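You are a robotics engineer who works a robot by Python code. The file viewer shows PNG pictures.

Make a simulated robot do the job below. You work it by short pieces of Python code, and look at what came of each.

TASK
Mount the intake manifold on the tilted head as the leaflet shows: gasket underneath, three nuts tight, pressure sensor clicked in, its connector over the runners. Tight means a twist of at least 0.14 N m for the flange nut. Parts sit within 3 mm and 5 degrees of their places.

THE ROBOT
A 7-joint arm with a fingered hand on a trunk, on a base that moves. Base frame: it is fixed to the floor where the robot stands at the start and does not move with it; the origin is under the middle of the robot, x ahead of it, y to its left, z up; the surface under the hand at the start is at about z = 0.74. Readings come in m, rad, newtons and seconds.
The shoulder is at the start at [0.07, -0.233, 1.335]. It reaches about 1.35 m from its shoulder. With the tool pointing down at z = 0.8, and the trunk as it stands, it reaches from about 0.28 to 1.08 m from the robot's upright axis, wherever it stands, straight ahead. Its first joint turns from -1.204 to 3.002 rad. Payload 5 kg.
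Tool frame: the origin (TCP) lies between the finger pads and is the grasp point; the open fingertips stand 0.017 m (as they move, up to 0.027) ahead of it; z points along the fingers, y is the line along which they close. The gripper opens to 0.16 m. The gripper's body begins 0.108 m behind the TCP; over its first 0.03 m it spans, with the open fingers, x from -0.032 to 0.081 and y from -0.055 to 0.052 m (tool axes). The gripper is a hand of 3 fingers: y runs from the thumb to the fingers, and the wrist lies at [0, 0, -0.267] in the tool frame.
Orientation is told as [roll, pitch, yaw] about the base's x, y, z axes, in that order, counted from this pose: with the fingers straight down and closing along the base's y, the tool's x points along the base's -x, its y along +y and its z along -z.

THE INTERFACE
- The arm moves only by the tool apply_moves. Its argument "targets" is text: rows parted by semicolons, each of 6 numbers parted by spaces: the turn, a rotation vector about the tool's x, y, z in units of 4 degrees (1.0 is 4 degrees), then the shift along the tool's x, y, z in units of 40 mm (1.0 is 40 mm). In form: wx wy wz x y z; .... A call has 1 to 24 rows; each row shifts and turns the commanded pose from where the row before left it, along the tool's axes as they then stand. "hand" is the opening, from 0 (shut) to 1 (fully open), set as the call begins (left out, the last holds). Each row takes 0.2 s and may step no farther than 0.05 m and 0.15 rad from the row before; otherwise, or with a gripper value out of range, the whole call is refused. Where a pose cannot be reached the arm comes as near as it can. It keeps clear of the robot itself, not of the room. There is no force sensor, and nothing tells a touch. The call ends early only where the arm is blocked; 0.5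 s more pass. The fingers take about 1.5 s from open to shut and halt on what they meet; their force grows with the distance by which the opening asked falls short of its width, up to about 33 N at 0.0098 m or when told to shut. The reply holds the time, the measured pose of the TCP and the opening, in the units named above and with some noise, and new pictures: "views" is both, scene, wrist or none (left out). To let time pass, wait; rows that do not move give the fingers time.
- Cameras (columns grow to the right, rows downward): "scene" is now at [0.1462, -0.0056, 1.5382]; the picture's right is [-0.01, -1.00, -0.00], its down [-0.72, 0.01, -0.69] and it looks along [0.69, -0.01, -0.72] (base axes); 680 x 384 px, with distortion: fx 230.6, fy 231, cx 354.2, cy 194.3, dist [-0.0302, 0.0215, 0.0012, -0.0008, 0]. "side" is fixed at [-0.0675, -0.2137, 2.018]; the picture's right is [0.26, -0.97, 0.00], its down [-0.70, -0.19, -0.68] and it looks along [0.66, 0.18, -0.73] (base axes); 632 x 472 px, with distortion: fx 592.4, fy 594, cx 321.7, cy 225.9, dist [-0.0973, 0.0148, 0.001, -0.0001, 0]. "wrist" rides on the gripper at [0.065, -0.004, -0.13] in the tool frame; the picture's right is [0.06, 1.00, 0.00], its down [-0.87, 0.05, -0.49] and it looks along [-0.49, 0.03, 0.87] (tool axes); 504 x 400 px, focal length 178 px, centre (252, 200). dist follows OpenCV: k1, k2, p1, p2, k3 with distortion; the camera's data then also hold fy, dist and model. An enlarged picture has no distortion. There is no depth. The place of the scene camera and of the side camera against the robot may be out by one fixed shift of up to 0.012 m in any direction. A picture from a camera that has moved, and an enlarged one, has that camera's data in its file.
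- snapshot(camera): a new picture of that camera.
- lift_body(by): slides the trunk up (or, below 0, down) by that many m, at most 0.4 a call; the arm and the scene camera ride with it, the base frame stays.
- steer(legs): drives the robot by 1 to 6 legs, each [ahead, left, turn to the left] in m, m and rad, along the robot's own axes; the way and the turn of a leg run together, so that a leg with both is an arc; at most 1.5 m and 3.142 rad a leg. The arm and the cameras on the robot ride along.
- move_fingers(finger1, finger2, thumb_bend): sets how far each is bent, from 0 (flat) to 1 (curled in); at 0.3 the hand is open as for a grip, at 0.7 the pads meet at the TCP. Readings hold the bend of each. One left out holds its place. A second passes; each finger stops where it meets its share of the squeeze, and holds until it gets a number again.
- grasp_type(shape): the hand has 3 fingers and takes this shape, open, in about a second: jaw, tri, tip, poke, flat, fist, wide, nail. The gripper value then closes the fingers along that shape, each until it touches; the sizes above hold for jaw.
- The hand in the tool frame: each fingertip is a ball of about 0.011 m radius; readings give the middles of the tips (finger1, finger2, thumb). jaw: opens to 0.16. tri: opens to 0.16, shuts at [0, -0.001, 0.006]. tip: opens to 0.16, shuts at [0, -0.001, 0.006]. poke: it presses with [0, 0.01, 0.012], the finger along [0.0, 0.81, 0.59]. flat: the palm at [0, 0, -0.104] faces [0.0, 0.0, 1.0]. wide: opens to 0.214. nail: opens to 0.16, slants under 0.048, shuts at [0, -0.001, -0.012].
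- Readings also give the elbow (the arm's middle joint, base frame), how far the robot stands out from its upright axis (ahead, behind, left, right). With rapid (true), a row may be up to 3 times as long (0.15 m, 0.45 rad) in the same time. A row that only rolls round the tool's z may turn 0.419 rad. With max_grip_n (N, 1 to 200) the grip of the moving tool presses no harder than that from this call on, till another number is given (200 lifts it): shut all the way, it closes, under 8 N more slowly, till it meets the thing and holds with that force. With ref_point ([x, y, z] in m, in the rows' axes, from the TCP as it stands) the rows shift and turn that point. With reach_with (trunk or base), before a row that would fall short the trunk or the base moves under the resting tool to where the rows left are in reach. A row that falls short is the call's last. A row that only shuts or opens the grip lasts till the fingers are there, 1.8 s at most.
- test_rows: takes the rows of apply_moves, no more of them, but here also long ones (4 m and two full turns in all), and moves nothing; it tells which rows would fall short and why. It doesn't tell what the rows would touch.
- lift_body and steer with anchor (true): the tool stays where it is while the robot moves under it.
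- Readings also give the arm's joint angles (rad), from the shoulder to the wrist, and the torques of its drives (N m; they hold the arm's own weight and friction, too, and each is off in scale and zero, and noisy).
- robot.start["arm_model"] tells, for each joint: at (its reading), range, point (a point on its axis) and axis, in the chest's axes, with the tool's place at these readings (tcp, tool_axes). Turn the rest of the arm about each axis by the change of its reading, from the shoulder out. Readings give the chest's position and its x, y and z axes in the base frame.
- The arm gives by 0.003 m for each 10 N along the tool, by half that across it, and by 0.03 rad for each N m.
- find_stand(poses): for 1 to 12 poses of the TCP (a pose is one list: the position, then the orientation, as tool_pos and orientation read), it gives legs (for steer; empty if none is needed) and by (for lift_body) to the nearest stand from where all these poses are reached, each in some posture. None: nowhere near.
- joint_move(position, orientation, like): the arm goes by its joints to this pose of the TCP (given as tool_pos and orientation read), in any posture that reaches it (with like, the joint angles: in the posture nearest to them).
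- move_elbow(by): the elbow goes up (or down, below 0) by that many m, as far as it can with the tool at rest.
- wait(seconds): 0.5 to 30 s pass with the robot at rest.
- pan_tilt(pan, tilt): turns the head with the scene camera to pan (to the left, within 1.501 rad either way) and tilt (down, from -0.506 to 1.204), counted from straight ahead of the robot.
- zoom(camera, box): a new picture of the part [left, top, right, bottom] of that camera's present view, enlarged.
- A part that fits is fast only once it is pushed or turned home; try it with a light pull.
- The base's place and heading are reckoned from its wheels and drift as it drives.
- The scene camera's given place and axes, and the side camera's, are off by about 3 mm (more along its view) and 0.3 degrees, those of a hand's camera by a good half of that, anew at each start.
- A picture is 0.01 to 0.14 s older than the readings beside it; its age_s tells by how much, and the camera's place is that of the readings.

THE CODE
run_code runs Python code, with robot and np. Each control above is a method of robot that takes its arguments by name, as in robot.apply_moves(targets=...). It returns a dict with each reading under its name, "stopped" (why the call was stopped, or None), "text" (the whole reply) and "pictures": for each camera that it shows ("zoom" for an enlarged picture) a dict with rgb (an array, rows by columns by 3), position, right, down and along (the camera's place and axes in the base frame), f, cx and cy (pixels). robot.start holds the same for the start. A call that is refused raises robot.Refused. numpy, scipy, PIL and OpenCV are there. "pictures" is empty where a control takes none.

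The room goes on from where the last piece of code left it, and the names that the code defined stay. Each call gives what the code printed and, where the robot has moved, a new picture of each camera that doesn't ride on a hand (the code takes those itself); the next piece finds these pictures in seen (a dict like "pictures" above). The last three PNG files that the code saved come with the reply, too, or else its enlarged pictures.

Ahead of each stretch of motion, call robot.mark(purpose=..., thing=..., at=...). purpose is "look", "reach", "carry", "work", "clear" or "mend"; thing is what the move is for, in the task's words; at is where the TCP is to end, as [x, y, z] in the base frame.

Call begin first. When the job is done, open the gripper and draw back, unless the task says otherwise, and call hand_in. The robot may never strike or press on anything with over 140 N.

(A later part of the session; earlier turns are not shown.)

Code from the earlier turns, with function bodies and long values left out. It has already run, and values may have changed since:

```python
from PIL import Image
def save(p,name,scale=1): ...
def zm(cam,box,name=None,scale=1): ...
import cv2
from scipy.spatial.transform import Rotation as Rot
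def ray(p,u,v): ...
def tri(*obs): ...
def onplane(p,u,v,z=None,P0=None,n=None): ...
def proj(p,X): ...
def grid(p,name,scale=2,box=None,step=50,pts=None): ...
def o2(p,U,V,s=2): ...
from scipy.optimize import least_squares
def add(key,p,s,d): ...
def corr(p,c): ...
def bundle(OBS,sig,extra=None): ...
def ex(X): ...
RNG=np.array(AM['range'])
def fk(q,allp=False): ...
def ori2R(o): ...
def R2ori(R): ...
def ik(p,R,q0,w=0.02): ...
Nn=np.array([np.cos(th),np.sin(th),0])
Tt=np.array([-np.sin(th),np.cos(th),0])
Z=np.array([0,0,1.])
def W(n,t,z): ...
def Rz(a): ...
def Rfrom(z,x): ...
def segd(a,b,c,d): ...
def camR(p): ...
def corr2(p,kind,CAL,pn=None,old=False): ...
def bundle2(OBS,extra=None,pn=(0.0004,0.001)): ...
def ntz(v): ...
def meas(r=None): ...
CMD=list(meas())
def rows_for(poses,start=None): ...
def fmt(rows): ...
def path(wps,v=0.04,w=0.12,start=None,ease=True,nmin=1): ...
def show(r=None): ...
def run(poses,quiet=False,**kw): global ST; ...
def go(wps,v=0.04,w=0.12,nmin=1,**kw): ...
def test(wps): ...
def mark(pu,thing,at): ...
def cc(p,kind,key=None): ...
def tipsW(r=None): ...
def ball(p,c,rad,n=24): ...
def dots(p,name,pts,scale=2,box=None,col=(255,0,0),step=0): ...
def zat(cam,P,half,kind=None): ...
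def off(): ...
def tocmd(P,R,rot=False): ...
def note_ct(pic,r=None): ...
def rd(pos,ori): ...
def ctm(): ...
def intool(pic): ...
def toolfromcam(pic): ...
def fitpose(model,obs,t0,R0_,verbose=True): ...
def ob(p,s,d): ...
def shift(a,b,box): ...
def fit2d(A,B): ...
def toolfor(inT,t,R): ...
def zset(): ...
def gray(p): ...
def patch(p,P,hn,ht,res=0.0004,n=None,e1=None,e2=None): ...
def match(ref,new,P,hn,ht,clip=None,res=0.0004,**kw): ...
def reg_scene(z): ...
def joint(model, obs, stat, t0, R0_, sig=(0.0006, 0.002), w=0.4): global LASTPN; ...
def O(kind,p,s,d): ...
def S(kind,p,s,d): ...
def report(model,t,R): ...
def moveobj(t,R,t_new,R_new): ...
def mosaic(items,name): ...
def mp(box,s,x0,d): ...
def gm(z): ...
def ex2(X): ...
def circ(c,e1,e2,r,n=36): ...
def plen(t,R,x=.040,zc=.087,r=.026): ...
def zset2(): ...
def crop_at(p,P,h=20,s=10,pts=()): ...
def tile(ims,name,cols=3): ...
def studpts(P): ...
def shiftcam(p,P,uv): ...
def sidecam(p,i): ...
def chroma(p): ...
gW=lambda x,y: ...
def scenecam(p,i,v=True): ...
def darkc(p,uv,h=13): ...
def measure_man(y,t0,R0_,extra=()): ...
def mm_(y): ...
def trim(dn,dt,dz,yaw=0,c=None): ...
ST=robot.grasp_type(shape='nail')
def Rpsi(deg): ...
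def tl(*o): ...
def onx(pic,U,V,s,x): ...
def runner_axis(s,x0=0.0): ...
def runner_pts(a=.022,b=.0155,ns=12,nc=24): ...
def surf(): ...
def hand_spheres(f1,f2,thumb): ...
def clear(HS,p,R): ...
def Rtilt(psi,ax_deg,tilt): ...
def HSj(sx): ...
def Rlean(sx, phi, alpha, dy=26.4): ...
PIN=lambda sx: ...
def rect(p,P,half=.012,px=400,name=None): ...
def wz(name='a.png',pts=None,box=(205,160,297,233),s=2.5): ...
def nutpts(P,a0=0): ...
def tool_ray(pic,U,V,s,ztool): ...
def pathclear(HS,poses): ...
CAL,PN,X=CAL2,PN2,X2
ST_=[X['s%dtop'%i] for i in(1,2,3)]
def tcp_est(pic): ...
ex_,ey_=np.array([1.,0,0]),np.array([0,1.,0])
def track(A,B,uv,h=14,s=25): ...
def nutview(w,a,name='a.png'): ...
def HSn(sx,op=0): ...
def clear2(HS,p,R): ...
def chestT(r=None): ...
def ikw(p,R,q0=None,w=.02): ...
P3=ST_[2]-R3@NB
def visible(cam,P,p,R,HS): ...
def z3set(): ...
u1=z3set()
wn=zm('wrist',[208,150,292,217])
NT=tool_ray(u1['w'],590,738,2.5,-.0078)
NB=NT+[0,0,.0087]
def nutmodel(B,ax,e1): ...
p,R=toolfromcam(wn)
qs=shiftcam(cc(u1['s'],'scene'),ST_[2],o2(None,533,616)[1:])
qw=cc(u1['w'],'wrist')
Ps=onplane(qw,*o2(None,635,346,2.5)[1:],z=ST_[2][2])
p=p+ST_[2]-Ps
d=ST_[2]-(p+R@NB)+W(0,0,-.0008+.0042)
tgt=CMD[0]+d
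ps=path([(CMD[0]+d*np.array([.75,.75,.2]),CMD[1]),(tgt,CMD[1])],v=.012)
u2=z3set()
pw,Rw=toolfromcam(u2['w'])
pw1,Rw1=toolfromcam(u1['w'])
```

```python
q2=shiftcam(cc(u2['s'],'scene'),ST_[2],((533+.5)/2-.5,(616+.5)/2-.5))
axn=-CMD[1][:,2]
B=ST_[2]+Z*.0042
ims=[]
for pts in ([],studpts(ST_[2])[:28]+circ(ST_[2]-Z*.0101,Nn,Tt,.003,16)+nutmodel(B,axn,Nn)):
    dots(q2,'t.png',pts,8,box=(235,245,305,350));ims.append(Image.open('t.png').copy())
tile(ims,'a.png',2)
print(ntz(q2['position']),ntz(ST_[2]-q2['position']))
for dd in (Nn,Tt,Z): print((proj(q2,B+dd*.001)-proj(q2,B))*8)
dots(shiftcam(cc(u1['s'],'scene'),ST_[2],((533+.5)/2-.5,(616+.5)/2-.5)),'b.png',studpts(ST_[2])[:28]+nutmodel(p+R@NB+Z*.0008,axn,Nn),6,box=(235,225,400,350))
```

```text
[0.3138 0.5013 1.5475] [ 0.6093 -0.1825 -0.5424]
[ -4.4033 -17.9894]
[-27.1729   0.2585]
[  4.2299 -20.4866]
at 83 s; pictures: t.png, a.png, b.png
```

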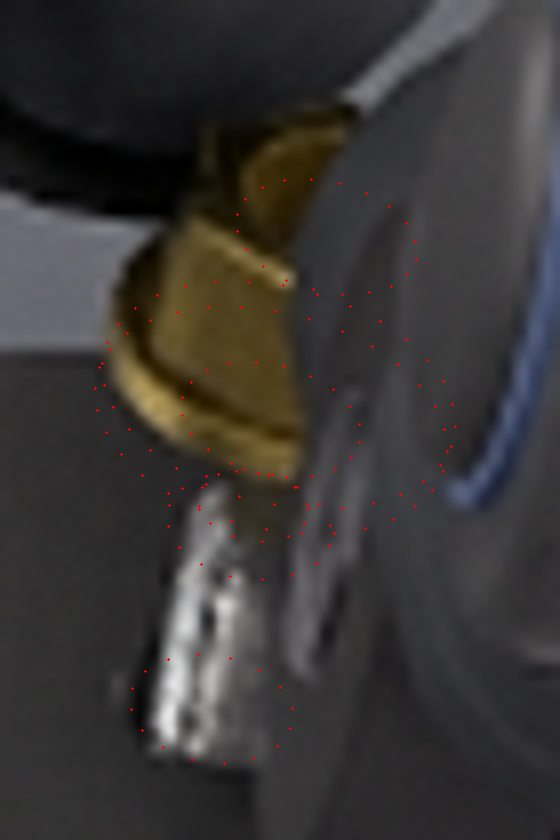

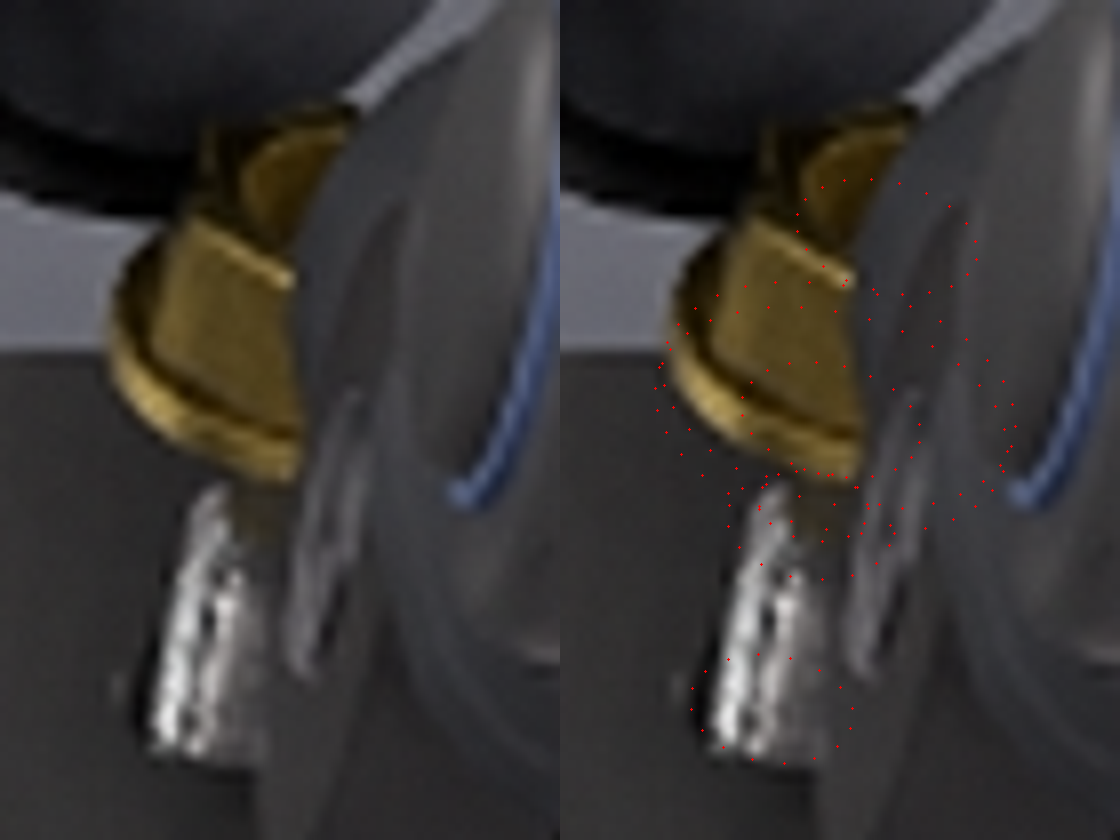

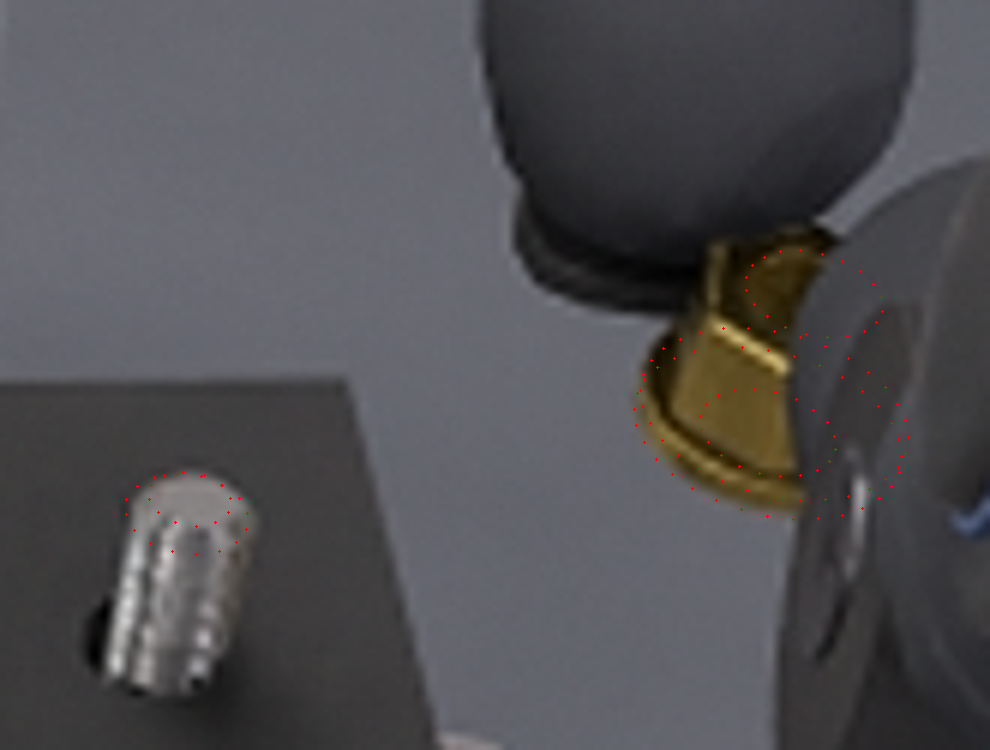

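```python
tile([Image.fromarray(u1['d']['rgb']),Image.fromarray(u2['d']['rgb'])],'a.png',2)
tile([Image.fromarray(u1['s']['rgb']),Image.fromarray(u2['s']['rgb'])],'b.png',2)
for i in range(4):
    r_=robot.snapshot(camera='wrist');print(ntz(toolfromcam(r_['pictures']['wrist'])[0]), r_.get('tool_pos') and ntz(r_['tool_pos']))
print(ntz(pw1),ntz(pw))
```

```text
[0.9229 0.3111 1.0119] None
[0.9229 0.3111 1.0119] None
[0.9229 0.3111 1.0119] None
[0.9229 0.3111 1.0119] None
[0.9177 0.2849 1.0135] [0.9229 0.3111 1.0119]
at 83 s; pictures: a.png, b.png
```

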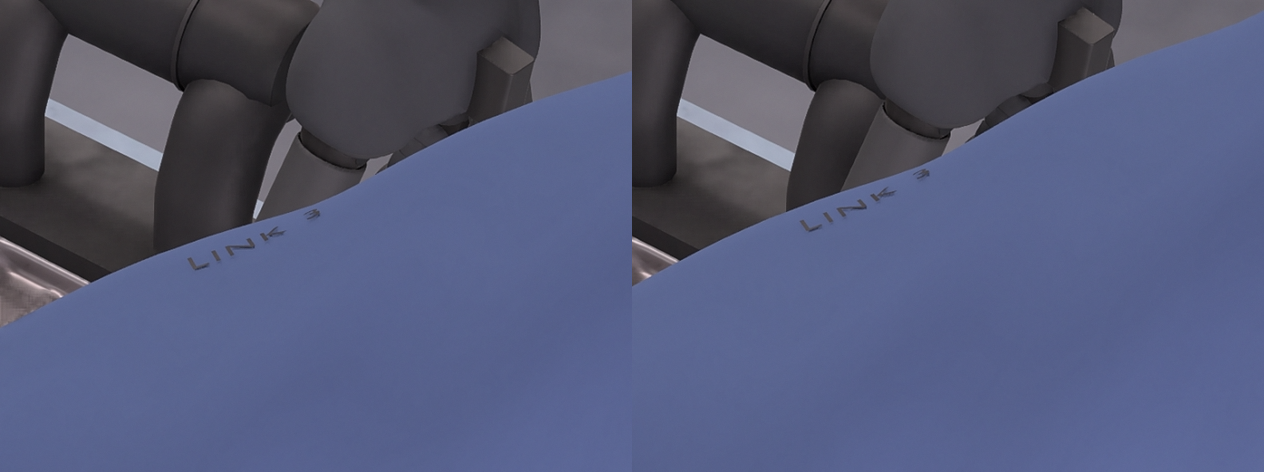

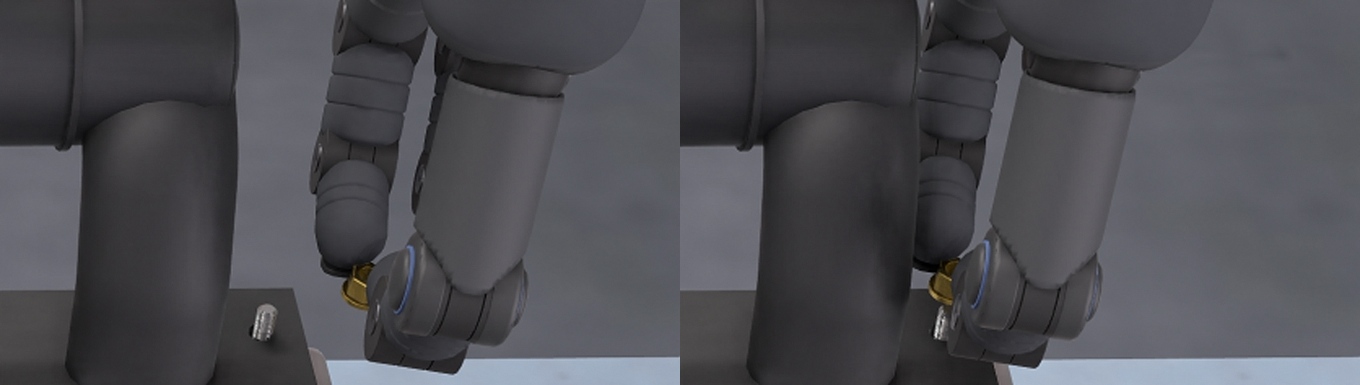

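```python
def trk(A,B,uv,guess,h=12,s=10):
    u,v=int(round(uv[0])),int(round(uv[1]));a=gray(A)[v-h:v+h+1,u-h:u+h+1]
    gu,gv=int(round(u+guess[0])),int(round(v+guess[1]));x0=max(gu-h-s,0);y0=max(gv-h-s,0);b=gray(B)[y0:gv+h+s+1,x0:gu+h+s+1]
    M=cv2.matchTemplate(b,a,cv2.TM_CCOEFF_NORMED);_,c,_,(x,y)=cv2.minMaxLoc(M)
    dx=.5*(M[y,x-1]-M[y,x+1])/(M[y,x-1]-2*M[y,x]+M[y,x+1]);dy=.5*(M[y-1,x]-M[y+1,x])/(M[y-1,x]-2*M[y,x]+M[y+1,x])
    return np.array([x0+x+dx+h+uv[0]-u,y0+y+dy+h+uv[1]-v]),c
S1,S2,D1,D2=cc(u1['s'],'scene'),cc(u2['s'],'scene'),cc(u1['d'],'side'),cc(u2['d'],'side')
# static check
print('static',trk(u1['s'],u2['s'],(70,140),(0,0)),trk(u1['d'],u2['d'],(180,82),(0,0)))
obs=[]
def loc(c,uv,ref):
    o,dv=ray(c,*uv);return o+dv*((ref-o)@dv)
for c1,c2,uv,g,ref,h in [(S1,S2,(352,290),(-94,-3),NB,9),(S1,S2,(405,280),(-103,-4),np.array([0,-.045,-.02]),22),(S1,S2,(470,85),(-108,-3),np.array([0,-.05,-.1]),16),(S1,S2,(550,88),(-108,-3),np.array([0,-.05,-.1]),16),
      (D1,D2,(312,140),(-52,-30),np.array([.012,-.05,-.1]),9),(D1,D2,(352,162),(-52,-30),np.array([-.012,-.05,-.1]),9),(D1,D2,(505,62),(-52,-30),np.array([-.045,0,-.14]),20)]:
    uv2,c=trk(c1,c2,uv,g,h);P_=loc(c1,uv,p+R@ref);obs.append((c2,P_,uv2));print(uv,np.round(uv2-uv,2),round(c,3),np.round(R.T@(P_-p),3))
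n0=p+R@NB
def f(x):
    Rr=Rot.from_rotvec(x[3:]).as_matrix()
    return np.r_[np.concatenate([(proj(c,n0+Rr@(P_-n0)+x[:3])-uv)/.5 for c,P_,uv in obs]),x[3:]/.003]
s=least_squares(f,np.zeros(6),x_scale=1e-3);C=np.linalg.inv(s.jac.T@s.jac)
M_=np.array([Nn,Tt,Z]);print(ntz(s.x[:3])*1e3,ntz(s.x[3:])*1e3,np.sqrt(np.diag(M_@C[:3,:3]@M_.T))*1e3,np.round(s.fun,1))
print('nut rel stud',ntz(n0+Z*.0008+s.x[:3]-ST_[2])*1e3)
```

```text
static (array([ 71.4755, 140.429 ], dtype=float32), 0.9865494966506958) (array([179.9927,  81.9992], dtype=float32), 0.9994197487831116)
(352, 290) [-93.03  -4.92] 0.864 [ 0.011  0.001 -0.   ]
(405, 280) [-105.72   -0.19] 0.791 [ 0.006 -0.034 -0.033]
(470, 85) [-106.18   -3.03] 0.991 [ 0.009 -0.044 -0.105]
(550, 88) [-108.76   -3.96] 0.97 [-0.009 -0.047 -0.109]
(312, 140) [-47.78 -30.16] 0.974 [ 0.007 -0.042 -0.104]
(352, 162) [-48.65 -30.36] 0.927 [-0.012 -0.041 -0.107]
(505, 62) [-52.03 -30.03] 0.986 [-0.039  0.005 -0.149]
[ 5.9347 26.8766 -3.2756] [5.4838 2.9069 2.3903] [0.2118 0.1321 0.1523] [-4.6  2.9 10.  -7.7 -3.7 -0.3 -1.6  1.8 -1.5  1.  -1.4  0.6  1.1  2.6  2.1  0.3  0.8]
nut rel stud [0.1371 1.1053 5.8043]
at 83 s; pictures: none, as the robot has not moved
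```

```python
st=[]
for uv in [(72,140),(90,125),(215,105),(150,103),(258,338)]:
    try:
        a,c=trk(u1['s'],u2['s'],uv,(1,0),10,4);print(uv,np.round(a-uv,2),round(c,3))
    except Exception as e: print(uv,e)
Ps=loc(S1,(72,140),ST_[2]+W(.03,.07,.06));a,c=trk(u1['s'],u2['s'],(72,140),(1,0),12,4)
print(proj(S2,Ps)-np.array([72,140]))
S2b=shiftcam(S2,Ps,a)
ob2=[(S2b if c is S2 else c,P_,uv) for c,P_,uv in obs]
def f(x):
    Rr=Rot.from_rotvec(x[3:]).as_matrix()
    return np.r_[np.concatenate([(proj(c,n0+Rr@(P_-n0)+x[:3])-uv)/sg for (c,P_,uv),sg in zip(ob2,[1,3,.5,.7,.5,.7,.4])]),x[3:]/.003]
s=least_squares(f,np.zeros(6),x_scale=1e-3);C=np.linalg.inv(s.jac.T@s.jac)
print(ntz(s.x[:3])*1e3,ntz(s.x[3:])*1e3,np.sqrt(np.diag(M_@C[:3,:3]@M_.T))*1e3,np.round(s.fun,1))
print('nut rel stud',ntz(n0+Z*.0008+s.x[:3]-ST_[2])*1e3)
dots(shiftcam(S2,ST_[2],((533+.5)/2-.5+1.5,(616+.5)/2-.5+.3)),'a.png',studpts(ST_[2])[:28]+circ(ST_[2]-Z*.0101,Nn,Tt,.003,16)+nutmodel(ST_[2]+W(0,0,.0062),axn,Nn),10,box=(235,245,305,350))
```

```text
(72, 140) [1.46 0.47] 0.983
(90, 125) [1.14 0.09] 0.942
(215, 105) [-2.54  1.33] 0.732
(150, 103) [2.48 0.11] 0.993
(258, 338) [1.25 0.66] 0.838
[1.5099 0.4378]
[ 6.1269 26.0568 -2.9596] [-0.3093 -0.5301  3.3316] [0.2923 0.2253 0.1796] [ 0.5 -0.1  2.5 -1.6 -1.3 -1.2  0.6  0.2 -1.   1.1 -0.5  0.2  0.7  0.6 -0.2 -0.1  1.1]
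nut rel stud [0.3292 0.2854 6.1203]
at 83 s; pictures: a.png
```

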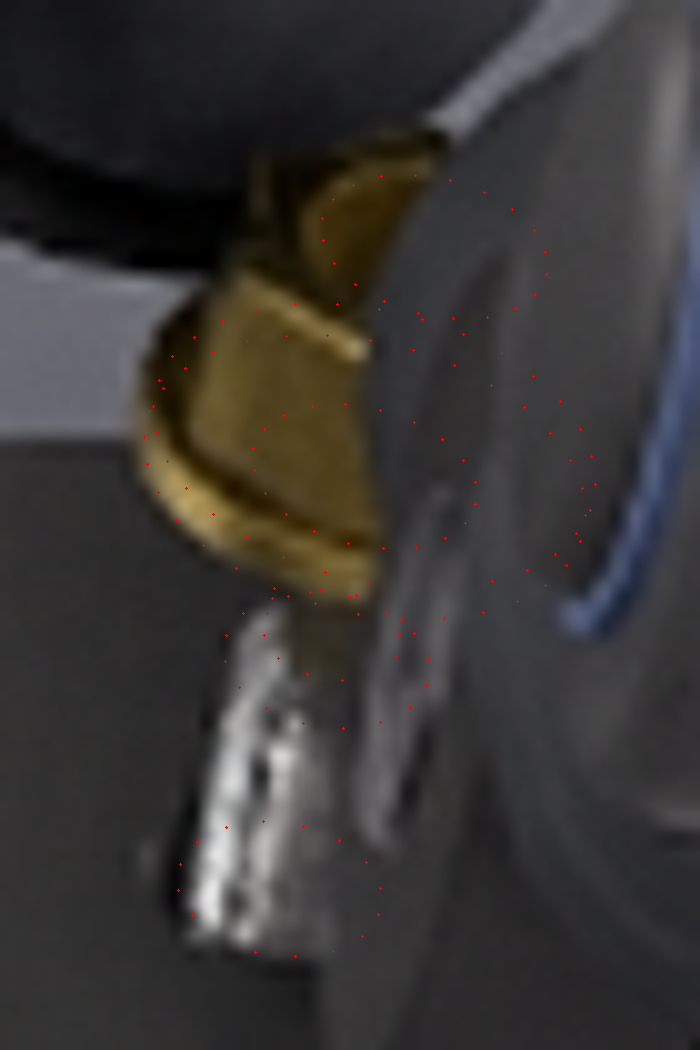

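```python
r=go([(CMD[0]-Z*.0075,CMD[1])],v=.003)
u3=z3set()
S3=cc(u3['s'],'scene');a,c=trk(u1['s'],u3['s'],(72,140),(1,0),12,6);print(a-np.array([72,140]))
def sview(u,h,name='a.png',dn=0,dt=0):
    a,c=trk(u1['s'],u['s'],(72,140),(1,0),12,6);off=a-np.array([72,140])
    dots(shiftcam(cc(u['s'],'scene'),ST_[2],np.array(((533+.5)/2-.5,(616+.5)/2-.5))+off),name,circ(ST_[2]-Z*.0101,Nn,Tt,.003,16)+circ(ST_[2],Nn,Tt,.002,12)+nutmodel(ST_[2]+W(dn,dt,h),axn,Nn),10,box=(235,255,305,355))
sview(u3,-.0014)
def handmove(ua,ub,feats,ref_p,ref_R,n0,guess):
    out=[]
    Sa,Sb,Da,Db=cc(ua['s'],'scene'),cc(ub['s'],'scene'),cc(ua['d'],'side'),cc(ub['d'],'side')
    for k,uv,ref,h,sg in feats:
        c1,c2=(Sa,Sb) if k=='s' else (Da,Db)
        P_=loc(c1,uv,ref_p+ref_R@np.array(ref));g=proj(c2,P_+guess)-np.array(uv)
        try: uv2,c=trk(c1,c2,uv,g,h)
        except Exception as e: print('lost',uv);continue
        if c>.8: out.append((c2,P_,uv2,sg))
    def f(x):
        Rr=Rot.from_rotvec(x[3:]).as_matrix()
        return np.r_[np.concatenate([(proj(c,n0+Rr@(P_-n0)+x[:3])-uv)/sg for c,P_,uv,sg in out]),x[3:]/.003]
    s=least_squares(f,np.zeros(6),x_scale=1e-3);print(len(out),'hand moved',ntz(s.x[:3])*1e3,'rot',ntz(s.x[3:])*1e3,np.round(s.fun,1));return s.x
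F3=[('s',(299,280),(0.006,-.034,-.033),20,1),('s',(364,82),(.009,-.044,-.105),16,.5),('s',(441,84),(-.009,-.047,-.109),16,.7),('d',(264,110),(.007,-.042,-.104),9,.5),('d',(303,132),(-.012,-.041,-.107),9,.7),('d',(453,32),(-.039,.005,-.149),18,.4)]
p2_=p+s.x[:3];x=handmove(u2,u3,F3,p2_,R,p2_+R@NB,-Z*.0075)
```

```text
t 84.0 stopped None ntz [0.9217 0.3107 1.0057] err mm [-2.28  0.23  2.15] rot mrad [ 2.8 -3.2 -2.3] w 0.0
  q [1.906, 0.675, -2.011, 1.833, -1.218, 0.244, 2.88] tq [48.06, -3.76, 23.22, 1.57, 0.41, -0.3, 0.28] 
  tips [[0.0153, 0.0123, -0.0119], [-0.0156, 0.0082, -0.0132], [0.0003, -0.012, -0.0119]] bend [0.74, 0.75, 0.61]
[1.4861 0.3904]
6 hand moved [ 1.0511  0.5288 -6.7585] rot [-1.6981 -2.7958 -0.1296] [ 0.4  0.9  0.2  0.8 -0.2  0.6 -2.2 -2.6  1.2  0.6  1.6 -0.2 -0.9 -0.7 -0. ]
at 84 s; pictures: scene, side, a.png
```

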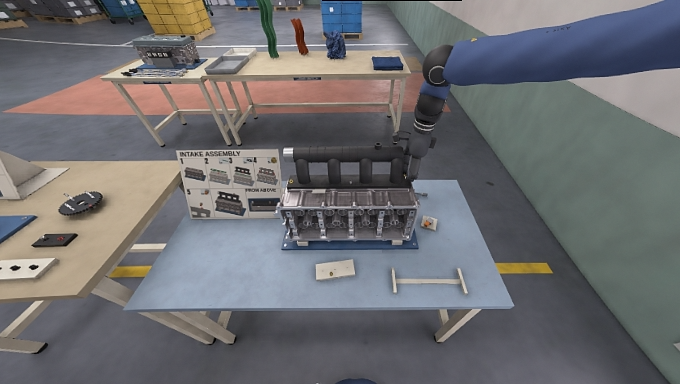

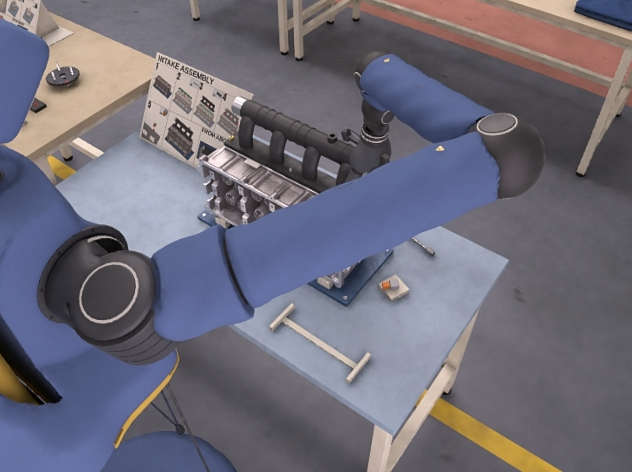

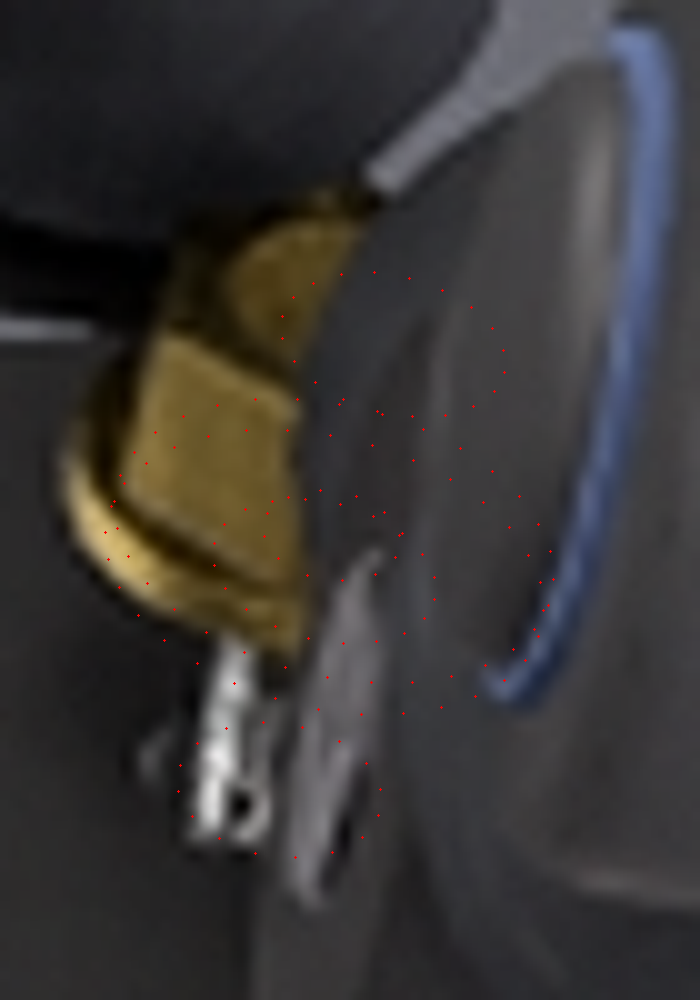

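```python
def crop(pic,c,hw,hh,s):
    M=np.array([[1/s,0,c[0]-hw],[0,1/s,c[1]-hh]],float)
    return Image.fromarray(cv2.warpAffine(pic['rgb'],M,(int(2*hw*s),int(2*hh*s)),flags=cv2.INTER_CUBIC|cv2.WARP_INVERSE_MAP))
a2,_=trk(u1['s'],u2['s'],(340,262),(-94,-3),8,8);a3,_=trk(u1['s'],u3['s'],(340,262),(-102,12),8,8);print(a2,a3)
tile([crop(u1['s'],np.array([340,262])+[12,20],32,48,7),crop(u2['s'],a2+[12,20],32,48,7),crop(u3['s'],a3+[12,20],32,48,7)],'a.png',3)
for A,B,uv,g in [(u2,u3,(258,288),(-8,16)),(u2,u3,(268,266),(-8,16))]: print(trk(A['s'],B['s'],uv,g,8,6)[0]-np.array(uv))
print(a3-a2)
save(u3['w'],'b.png',1.5)
```

```text
[250.6537 259.0353] [241.9485 274.0262]
[-7.0347 15.2167]
[-7.5639 16.1241]
[-8.7053 14.991 ]
at 84 s; pictures: a.png, b.png
```

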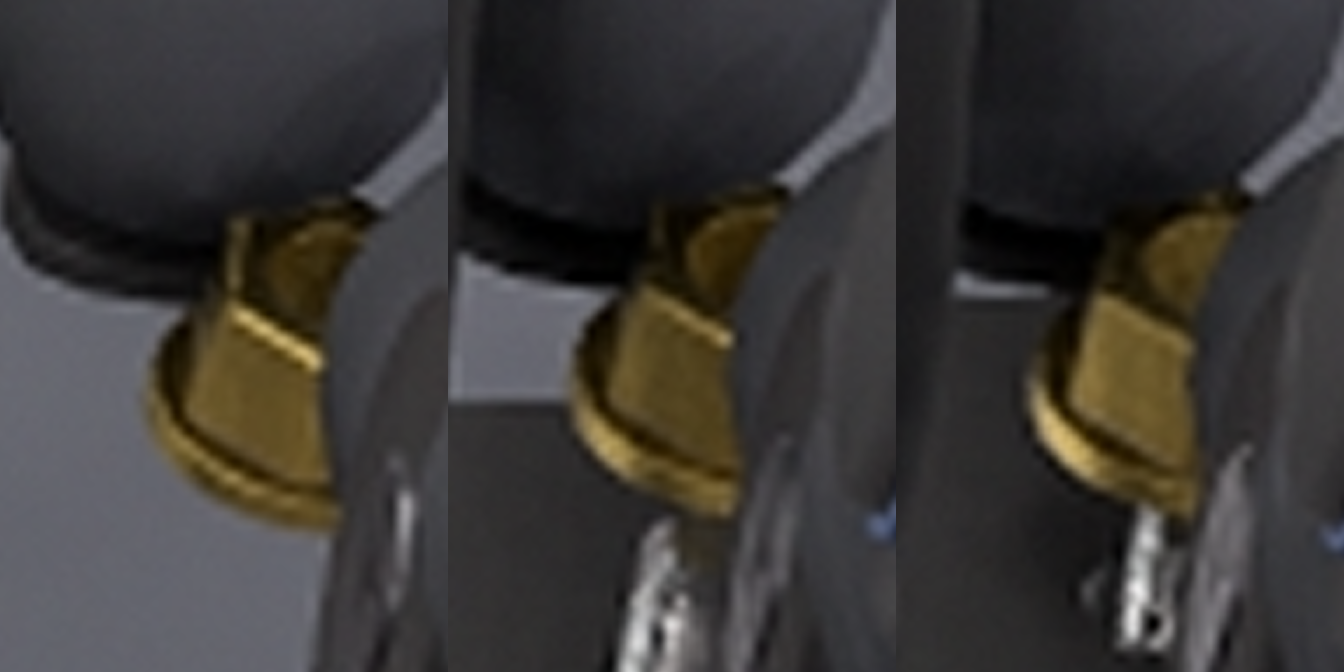

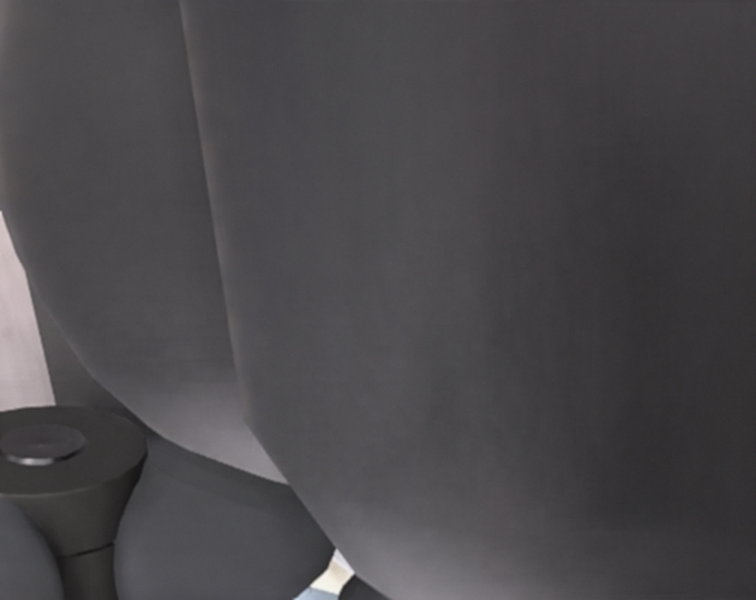

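```python
r=run([(CMD[0]+W(-.0009,-.0008,0),CMD[1]),(CMD[0]+W(-.0009,-.0008,-.001),CMD[1])])
u4=z3set()
x=handmove(u2,u4,F3,p2_,R,p2_+R@NB,W(0,0,-.008))
rel=ntz(n0+Z*.0008+s.x[:3]+x[:3]-ST_[2]);print('rel',rel*1e3)
print(trk(u2['s'],u4['s'],(258,288),(-4,19),8,8)[0]-np.array((258,288)))
sview(u4,rel[2])
```

```text
t 84.8 stopped None ntz [0.9223 0.3093 1.0029] err mm [-0.85 -0.37  0.35] rot mrad [ 2.8 -3.2 -1.3] w 0.0
  q [1.902, 0.677, -2.011, 1.834, -1.218, 0.241, 2.878] tq [46.15, -4.91, 23.1, 1.57, 0.6, -0.53, 0.48] 
  tips [[0.0153, 0.0123, -0.0119], [-0.0156, 0.0082, -0.0132], [0.0003, -0.012, -0.0119]] bend [0.74, 0.75, 0.61]
6 hand moved [ 0.0278 -0.6328 -8.7235] rot [-1.3994 -1.1048  0.0859] [ 0.5 -0.1  0.   1.2 -0.   0.5 -1.8 -2.4  0.6  0.6  1.5 -0.2 -0.6 -0.2  0. ]
rel [ 0.357  -0.3473 -2.6032]
[-3.372  22.4642]
at 85 s; pictures: scene, side, a.png
```

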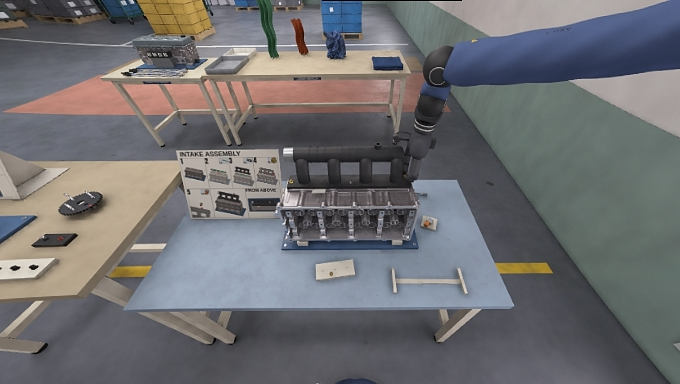

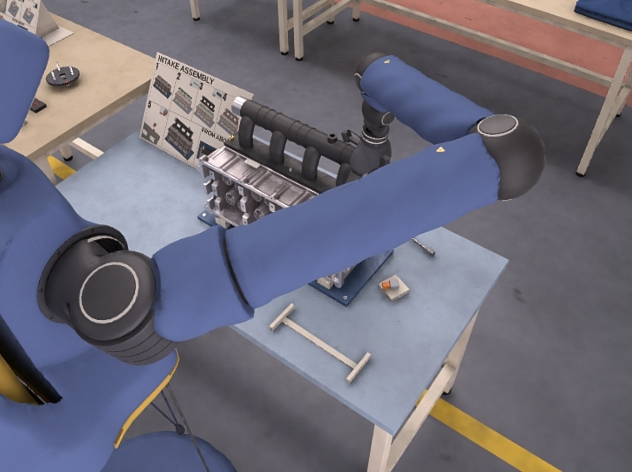

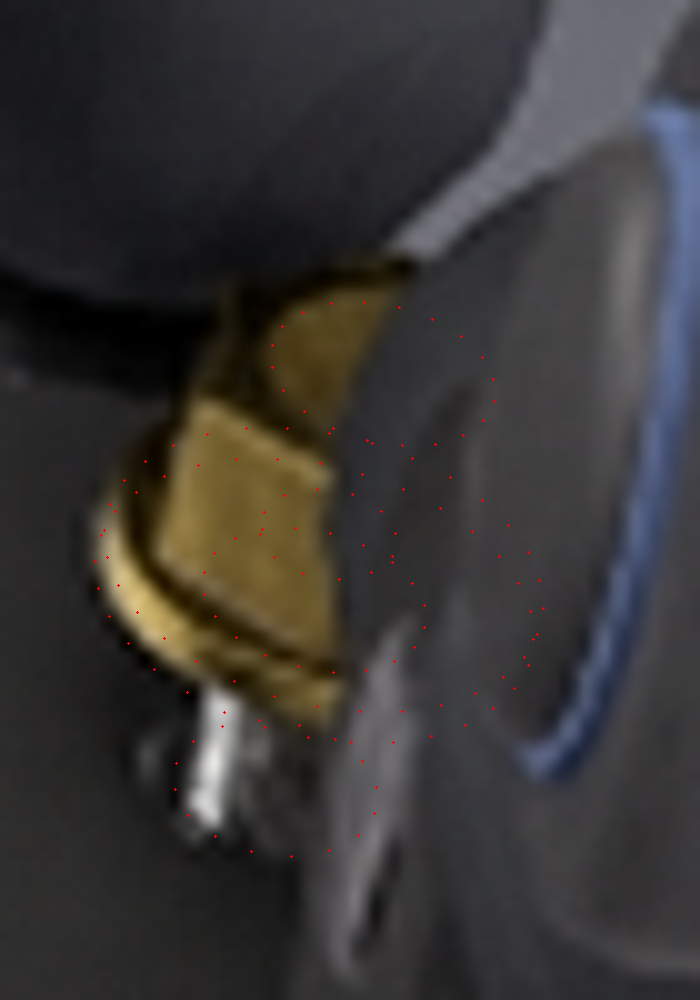

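```python
r=go([(CMD[0]-Z*.0025,CMD[1])],v=.0015)
u5=z3set()
x=handmove(u2,u5,F3,p2_,R,p2_+R@NB,W(0,0,-.011))
rel=ntz(n0+Z*.0008+s.x[:3]+x[:3]-ST_[2]);print('rel',rel*1e3)
print(trk(u2['s'],u5['s'],(258,288),(-4,27),8,8)[0]-np.array((258,288)))
sview(u5,rel[2])
```

```text
t 85.5 stopped None ntz [0.9219 0.3094 0.9996] err mm [-1.24 -0.2  -0.45] rot mrad [ 2.8 -3.2 -1.3] w 0.0
  q [1.901, 0.679, -2.011, 1.834, -1.216, 0.239, 2.876] tq [46.82, -3.33, 23.05, -0.14, 0.04, -0.74, 0.39] 
  tips [[0.015, 0.0117, -0.0107], [-0.0156, 0.0082, -0.0132], [0.0002, -0.014, -0.012]] bend [0.74, 0.75, 0.61]
6 hand moved [ -0.2237  -1.231  -10.3847] rot [-1.2901 -0.9308  0.6127] [ 0.7 -0.1 -0.7  0.5  0.6  0.8 -1.9 -2.1  1.1  1.   1.2  0.  -0.5 -0.1  0.2]
rel [ 0.1055 -0.9455 -4.2644]
[-3.8728 28.8882]
at 86 s; pictures: scene, side, a.png
```

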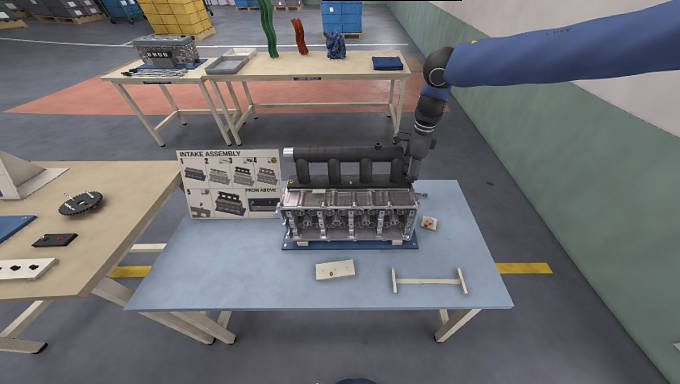

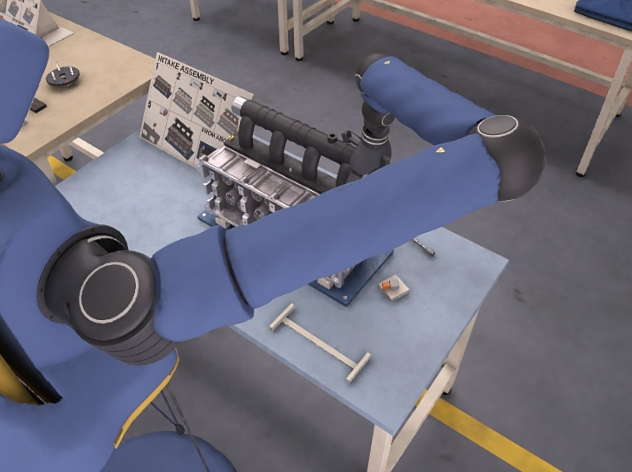

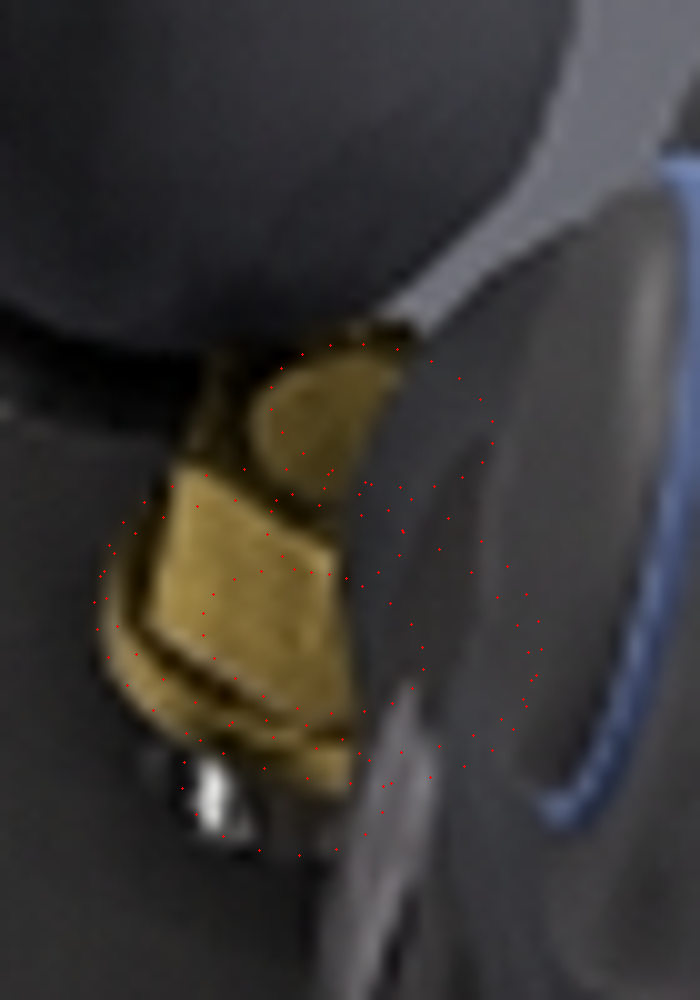

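```python
for k in ['trNR','trFR','trFL','trNL','nut2','pin2','pin1','pin3']: print(k,ntz(X[k]))
zs=zat('scene',X['nut2']+W(.01,-.01,0),28);save(zs,'a.png',1.5)
crop(u1['s'],(365,280),60,60,8).save('b.png')
zl=zm('scene',[172,145,292,222]);save(zl,'c.png',2)
for sx in(1,-1):
  for al in (35,40,45,50,55,60):
    row=[]
    for phi in (150,160,170,180,190,200,210):
        R_=Rlean(sx,phi,al);p_=ST_[1]+Z*.0075-R_@PIN(sx)
        row.append(clear2(HSj(sx),p_,R_)[0]*1e3)
    print(sx,al,np.round(row,1))
```

```text
trNR [0.6784 0.5024 0.7544]
trFR [0.7368 0.5107 0.7548]
trFL [0.7174 0.6484 0.7544]
trNL [0.659  0.6399 0.7548]
nut2 [0.6788 0.5881 0.7631]
pin2 [0.6983 0.5756 0.7577]
pin1 [0.692  0.6201 0.7584]
pin3 [0.7045 0.5311 0.7579]
1 35 [-10.9 -10.2  -6.8  -3.   -0.   -0.7  -5.8]
1 40 [-10.6  -9.9  -5.7  -1.6   1.5   0.   -5.4]
1 45 [-10.4  -9.3  -4.8  -0.2   3.4   0.6  -5.2]
1 50 [-10.7  -8.7  -3.8   1.3   5.5   1.2  -4.8]
1 55 [-10.3  -8.1  -2.8   2.7   7.4   1.6  -4.6]
1 60 [-10.7  -7.5  -2.    4.1   7.5   1.9  -4.4]
-1 35 [ -5.8  -0.7   0.   -2.9  -6.8 -10.2 -10.8]
-1 40 [ -5.5  -0.    1.6  -1.6  -5.7  -9.9 -10.6]
-1 45 [ -5.2   0.6   3.5  -0.1  -4.7  -9.3 -10.4]
-1 50 [ -4.8   1.1   5.6   1.3  -3.7  -8.7 -10.8]
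-1 55 [ -4.7   1.6   7.3   2.7  -2.7  -8.1 -10.3]
-1 60 [ -4.5   1.9   7.5   4.1  -1.9  -7.4 -10.7]
at 86 s; pictures: a.png, b.png, c.png
```

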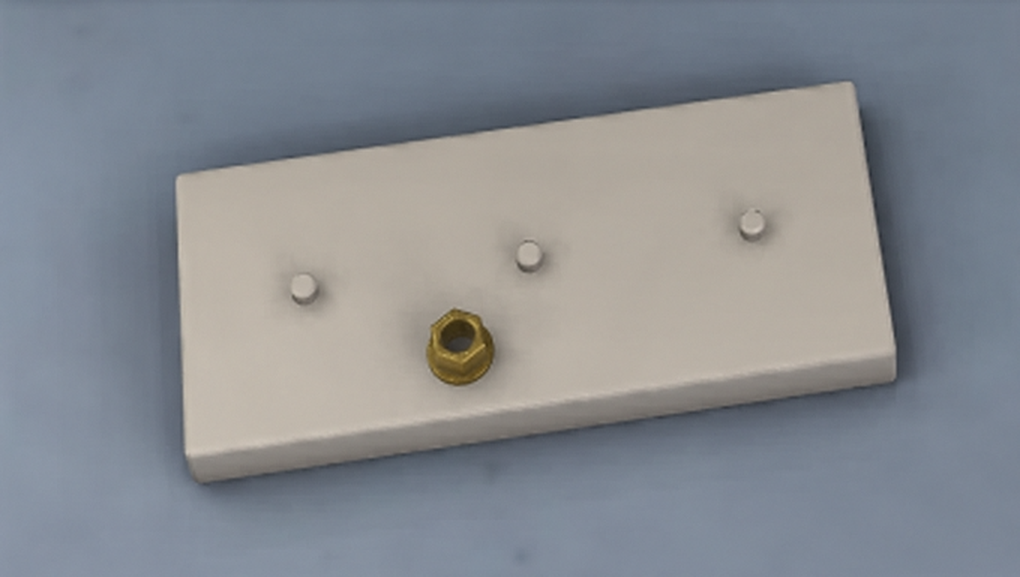

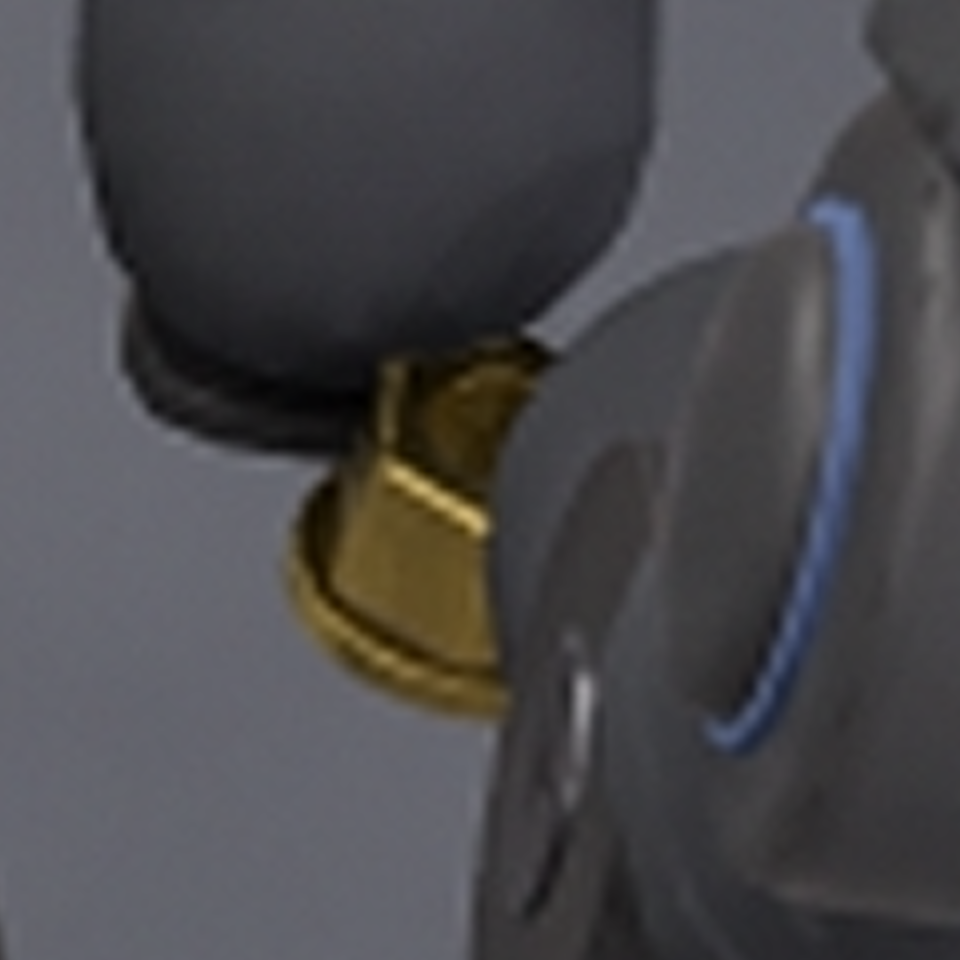

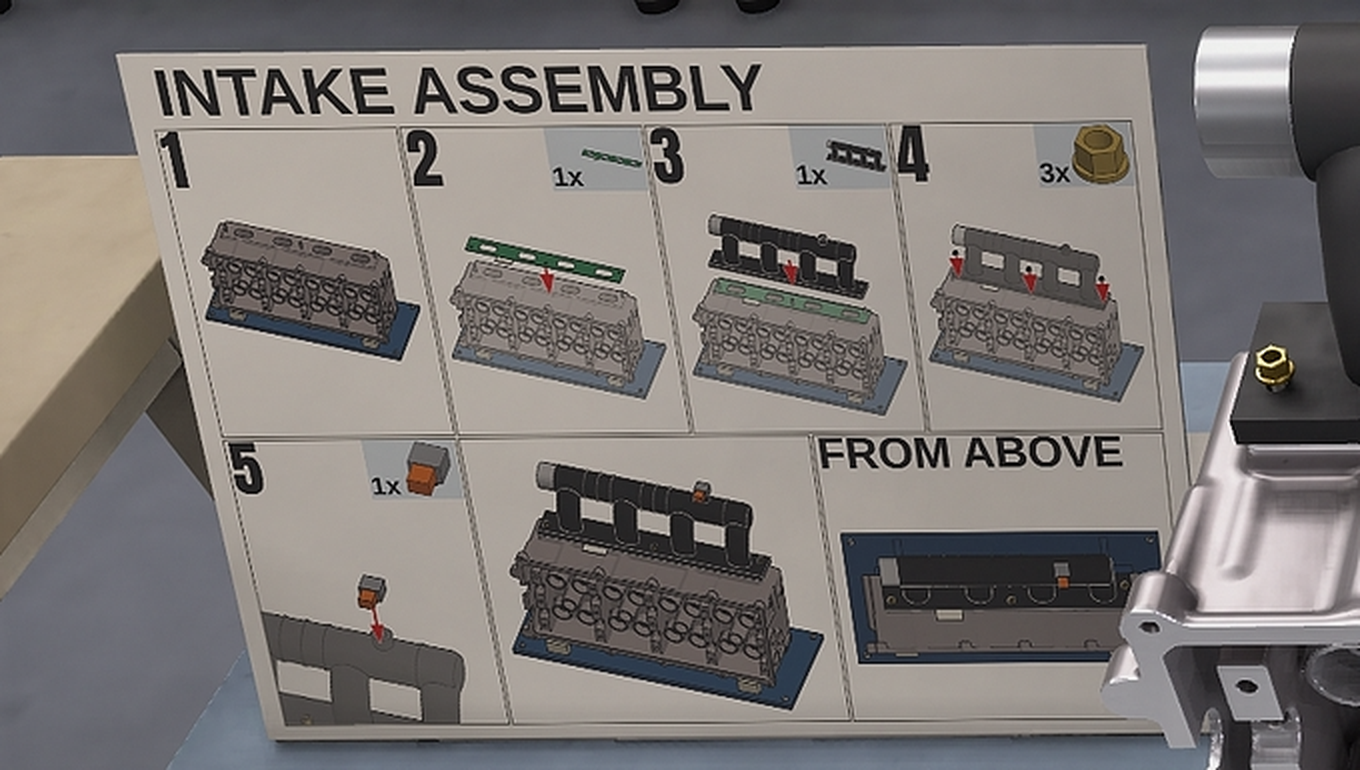

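```python
q_now=np.array(ST['joint angles'])
def chestT():
    return np.array(ST['chest position']),np.array(ST['chest axes']).T
def iks(p_,R_,n=25,seed=0,dz=0):
    rng=np.random.default_rng(seed);out=[]
    for i in range(n):
        q0=RNG[:,0]+(RNG[:,1]-RNG[:,0])*rng.uniform(.1,.9,7)
        q,e=ikw(p_-Z*dz,R_,q0,w=.002)
        if e<.01: out.append(q)
    return np.array(out)
def margin(q): return np.minimum(q-RNG[:,0],RNG[:,1]-q).min()
for sx,phis in((-1,(192.5,170)),(1,(192.5,190))):
    for name,P_,phi in(('tray',X['nut2']+Z*.0035,phis[0]),('stud',ST_[1]+Z*.009,phis[1])):
        R_=Rlean(sx,phi,52);p_=P_-R_@PIN(sx)
        Q=iks(p_,R_);print(sx,name,len(Q))
        if len(Q):
            o=np.argsort([-margin(q) for q in Q])[:4]
            for q in Q[o]:
                cp,cR=chestT();el=cp+cR@fk(q,True)[2][3];print('   ',np.round(q,2),round(margin(q),2),'elbow',np.round(ntz(el),2))
        print('   from now',np.round(ikw(p_,R_)[0],2),round(ikw(p_,R_)[1],3))
```

```text
-1 tray 16
    [-0.22  0.09 -0.95  2.21  1.12 -0.83  0.47] 0.3 elbow [0.14 0.25 0.79]
    [-0.44 -0.12 -0.71  2.22  0.81 -0.77  0.37] 0.28 elbow [0.03 0.36 0.83]
    [ 0.84  0.4  -1.72  2.22 -0.96 -1.73 -2.72] 0.28 elbow [0.63 0.09 0.98]
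    [ 0.82  0.4  -1.68  2.21 -1.01 -1.74 -2.7 ] 0.27 elbow [0.62 0.09 0.97]
   from now [ 1.37  0.12 -2.5   2.23  0.46 -1.69  2.99] 0.003
-1 stud 13
    [ 2.05 -0.05 -2.28  2.16 -1.36 -0.62 -1.23] 0.11 elbow [0.74 0.33 1.58]
    [ 0.79  0.4  -1.12  2.2   0.03 -1.92  2.28] 0.09 elbow [0.62 0.08 0.98]
    [ 0.83  0.42 -1.18  2.2   0.12 -1.92  2.26] 0.09 elbow [0.64 0.08 1.  ]
    [ 0.89  0.44 -1.25  2.2   0.23 -1.92  2.22] 0.08 elbow [0.65 0.07 1.02]
   from now [ 0.72  0.37 -1.03  2.2  -0.1  -1.92  2.33] 0.001
1 tray 13
    [-0.28  0.06 -0.88  2.22  1.03 -0.82 -1.65] 0.29 elbow [0.11 0.27 0.79]
    [-0.29  0.05 -0.86  2.22  1.01 -0.82 -1.65] 0.29 elbow [0.1  0.27 0.8 ]
    [-0.4  -0.08 -0.73  2.23  0.84 -0.79 -1.71] 0.29 elbow [0.04 0.34 0.82]
    [ 0.94  0.4  -1.83  2.23 -0.81 -1.71  1.42] 0.29 elbow [0.66 0.09 1.02]
   from now [ 0.9   0.41 -1.78  2.23 -0.89 -1.72  1.45] 0.001
1 stud 13
    [ 0.29  0.05 -0.38  2.27 -0.64 -1.65 -0.18] 0.24 elbow [0.43 0.26 0.81]
    [ 0.63  0.45 -1.03  2.27  0.62 -1.65 -0.69] 0.24 elbow [0.56 0.06 0.93]
    [ 0.31  0.1  -0.42  2.27 -0.53 -1.65 -0.23] 0.24 elbow [0.44 0.23 0.82]
    [ 0.34  0.18 -0.53  2.28 -0.3  -1.64 -0.32] 0.24 elbow [0.45 0.19 0.83]
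   from now [ 1.91  0.31 -2.14  2.25 -1.16 -0.92  2.27] 0.0
at 86 s; pictures: none, as the robot has not moved
```

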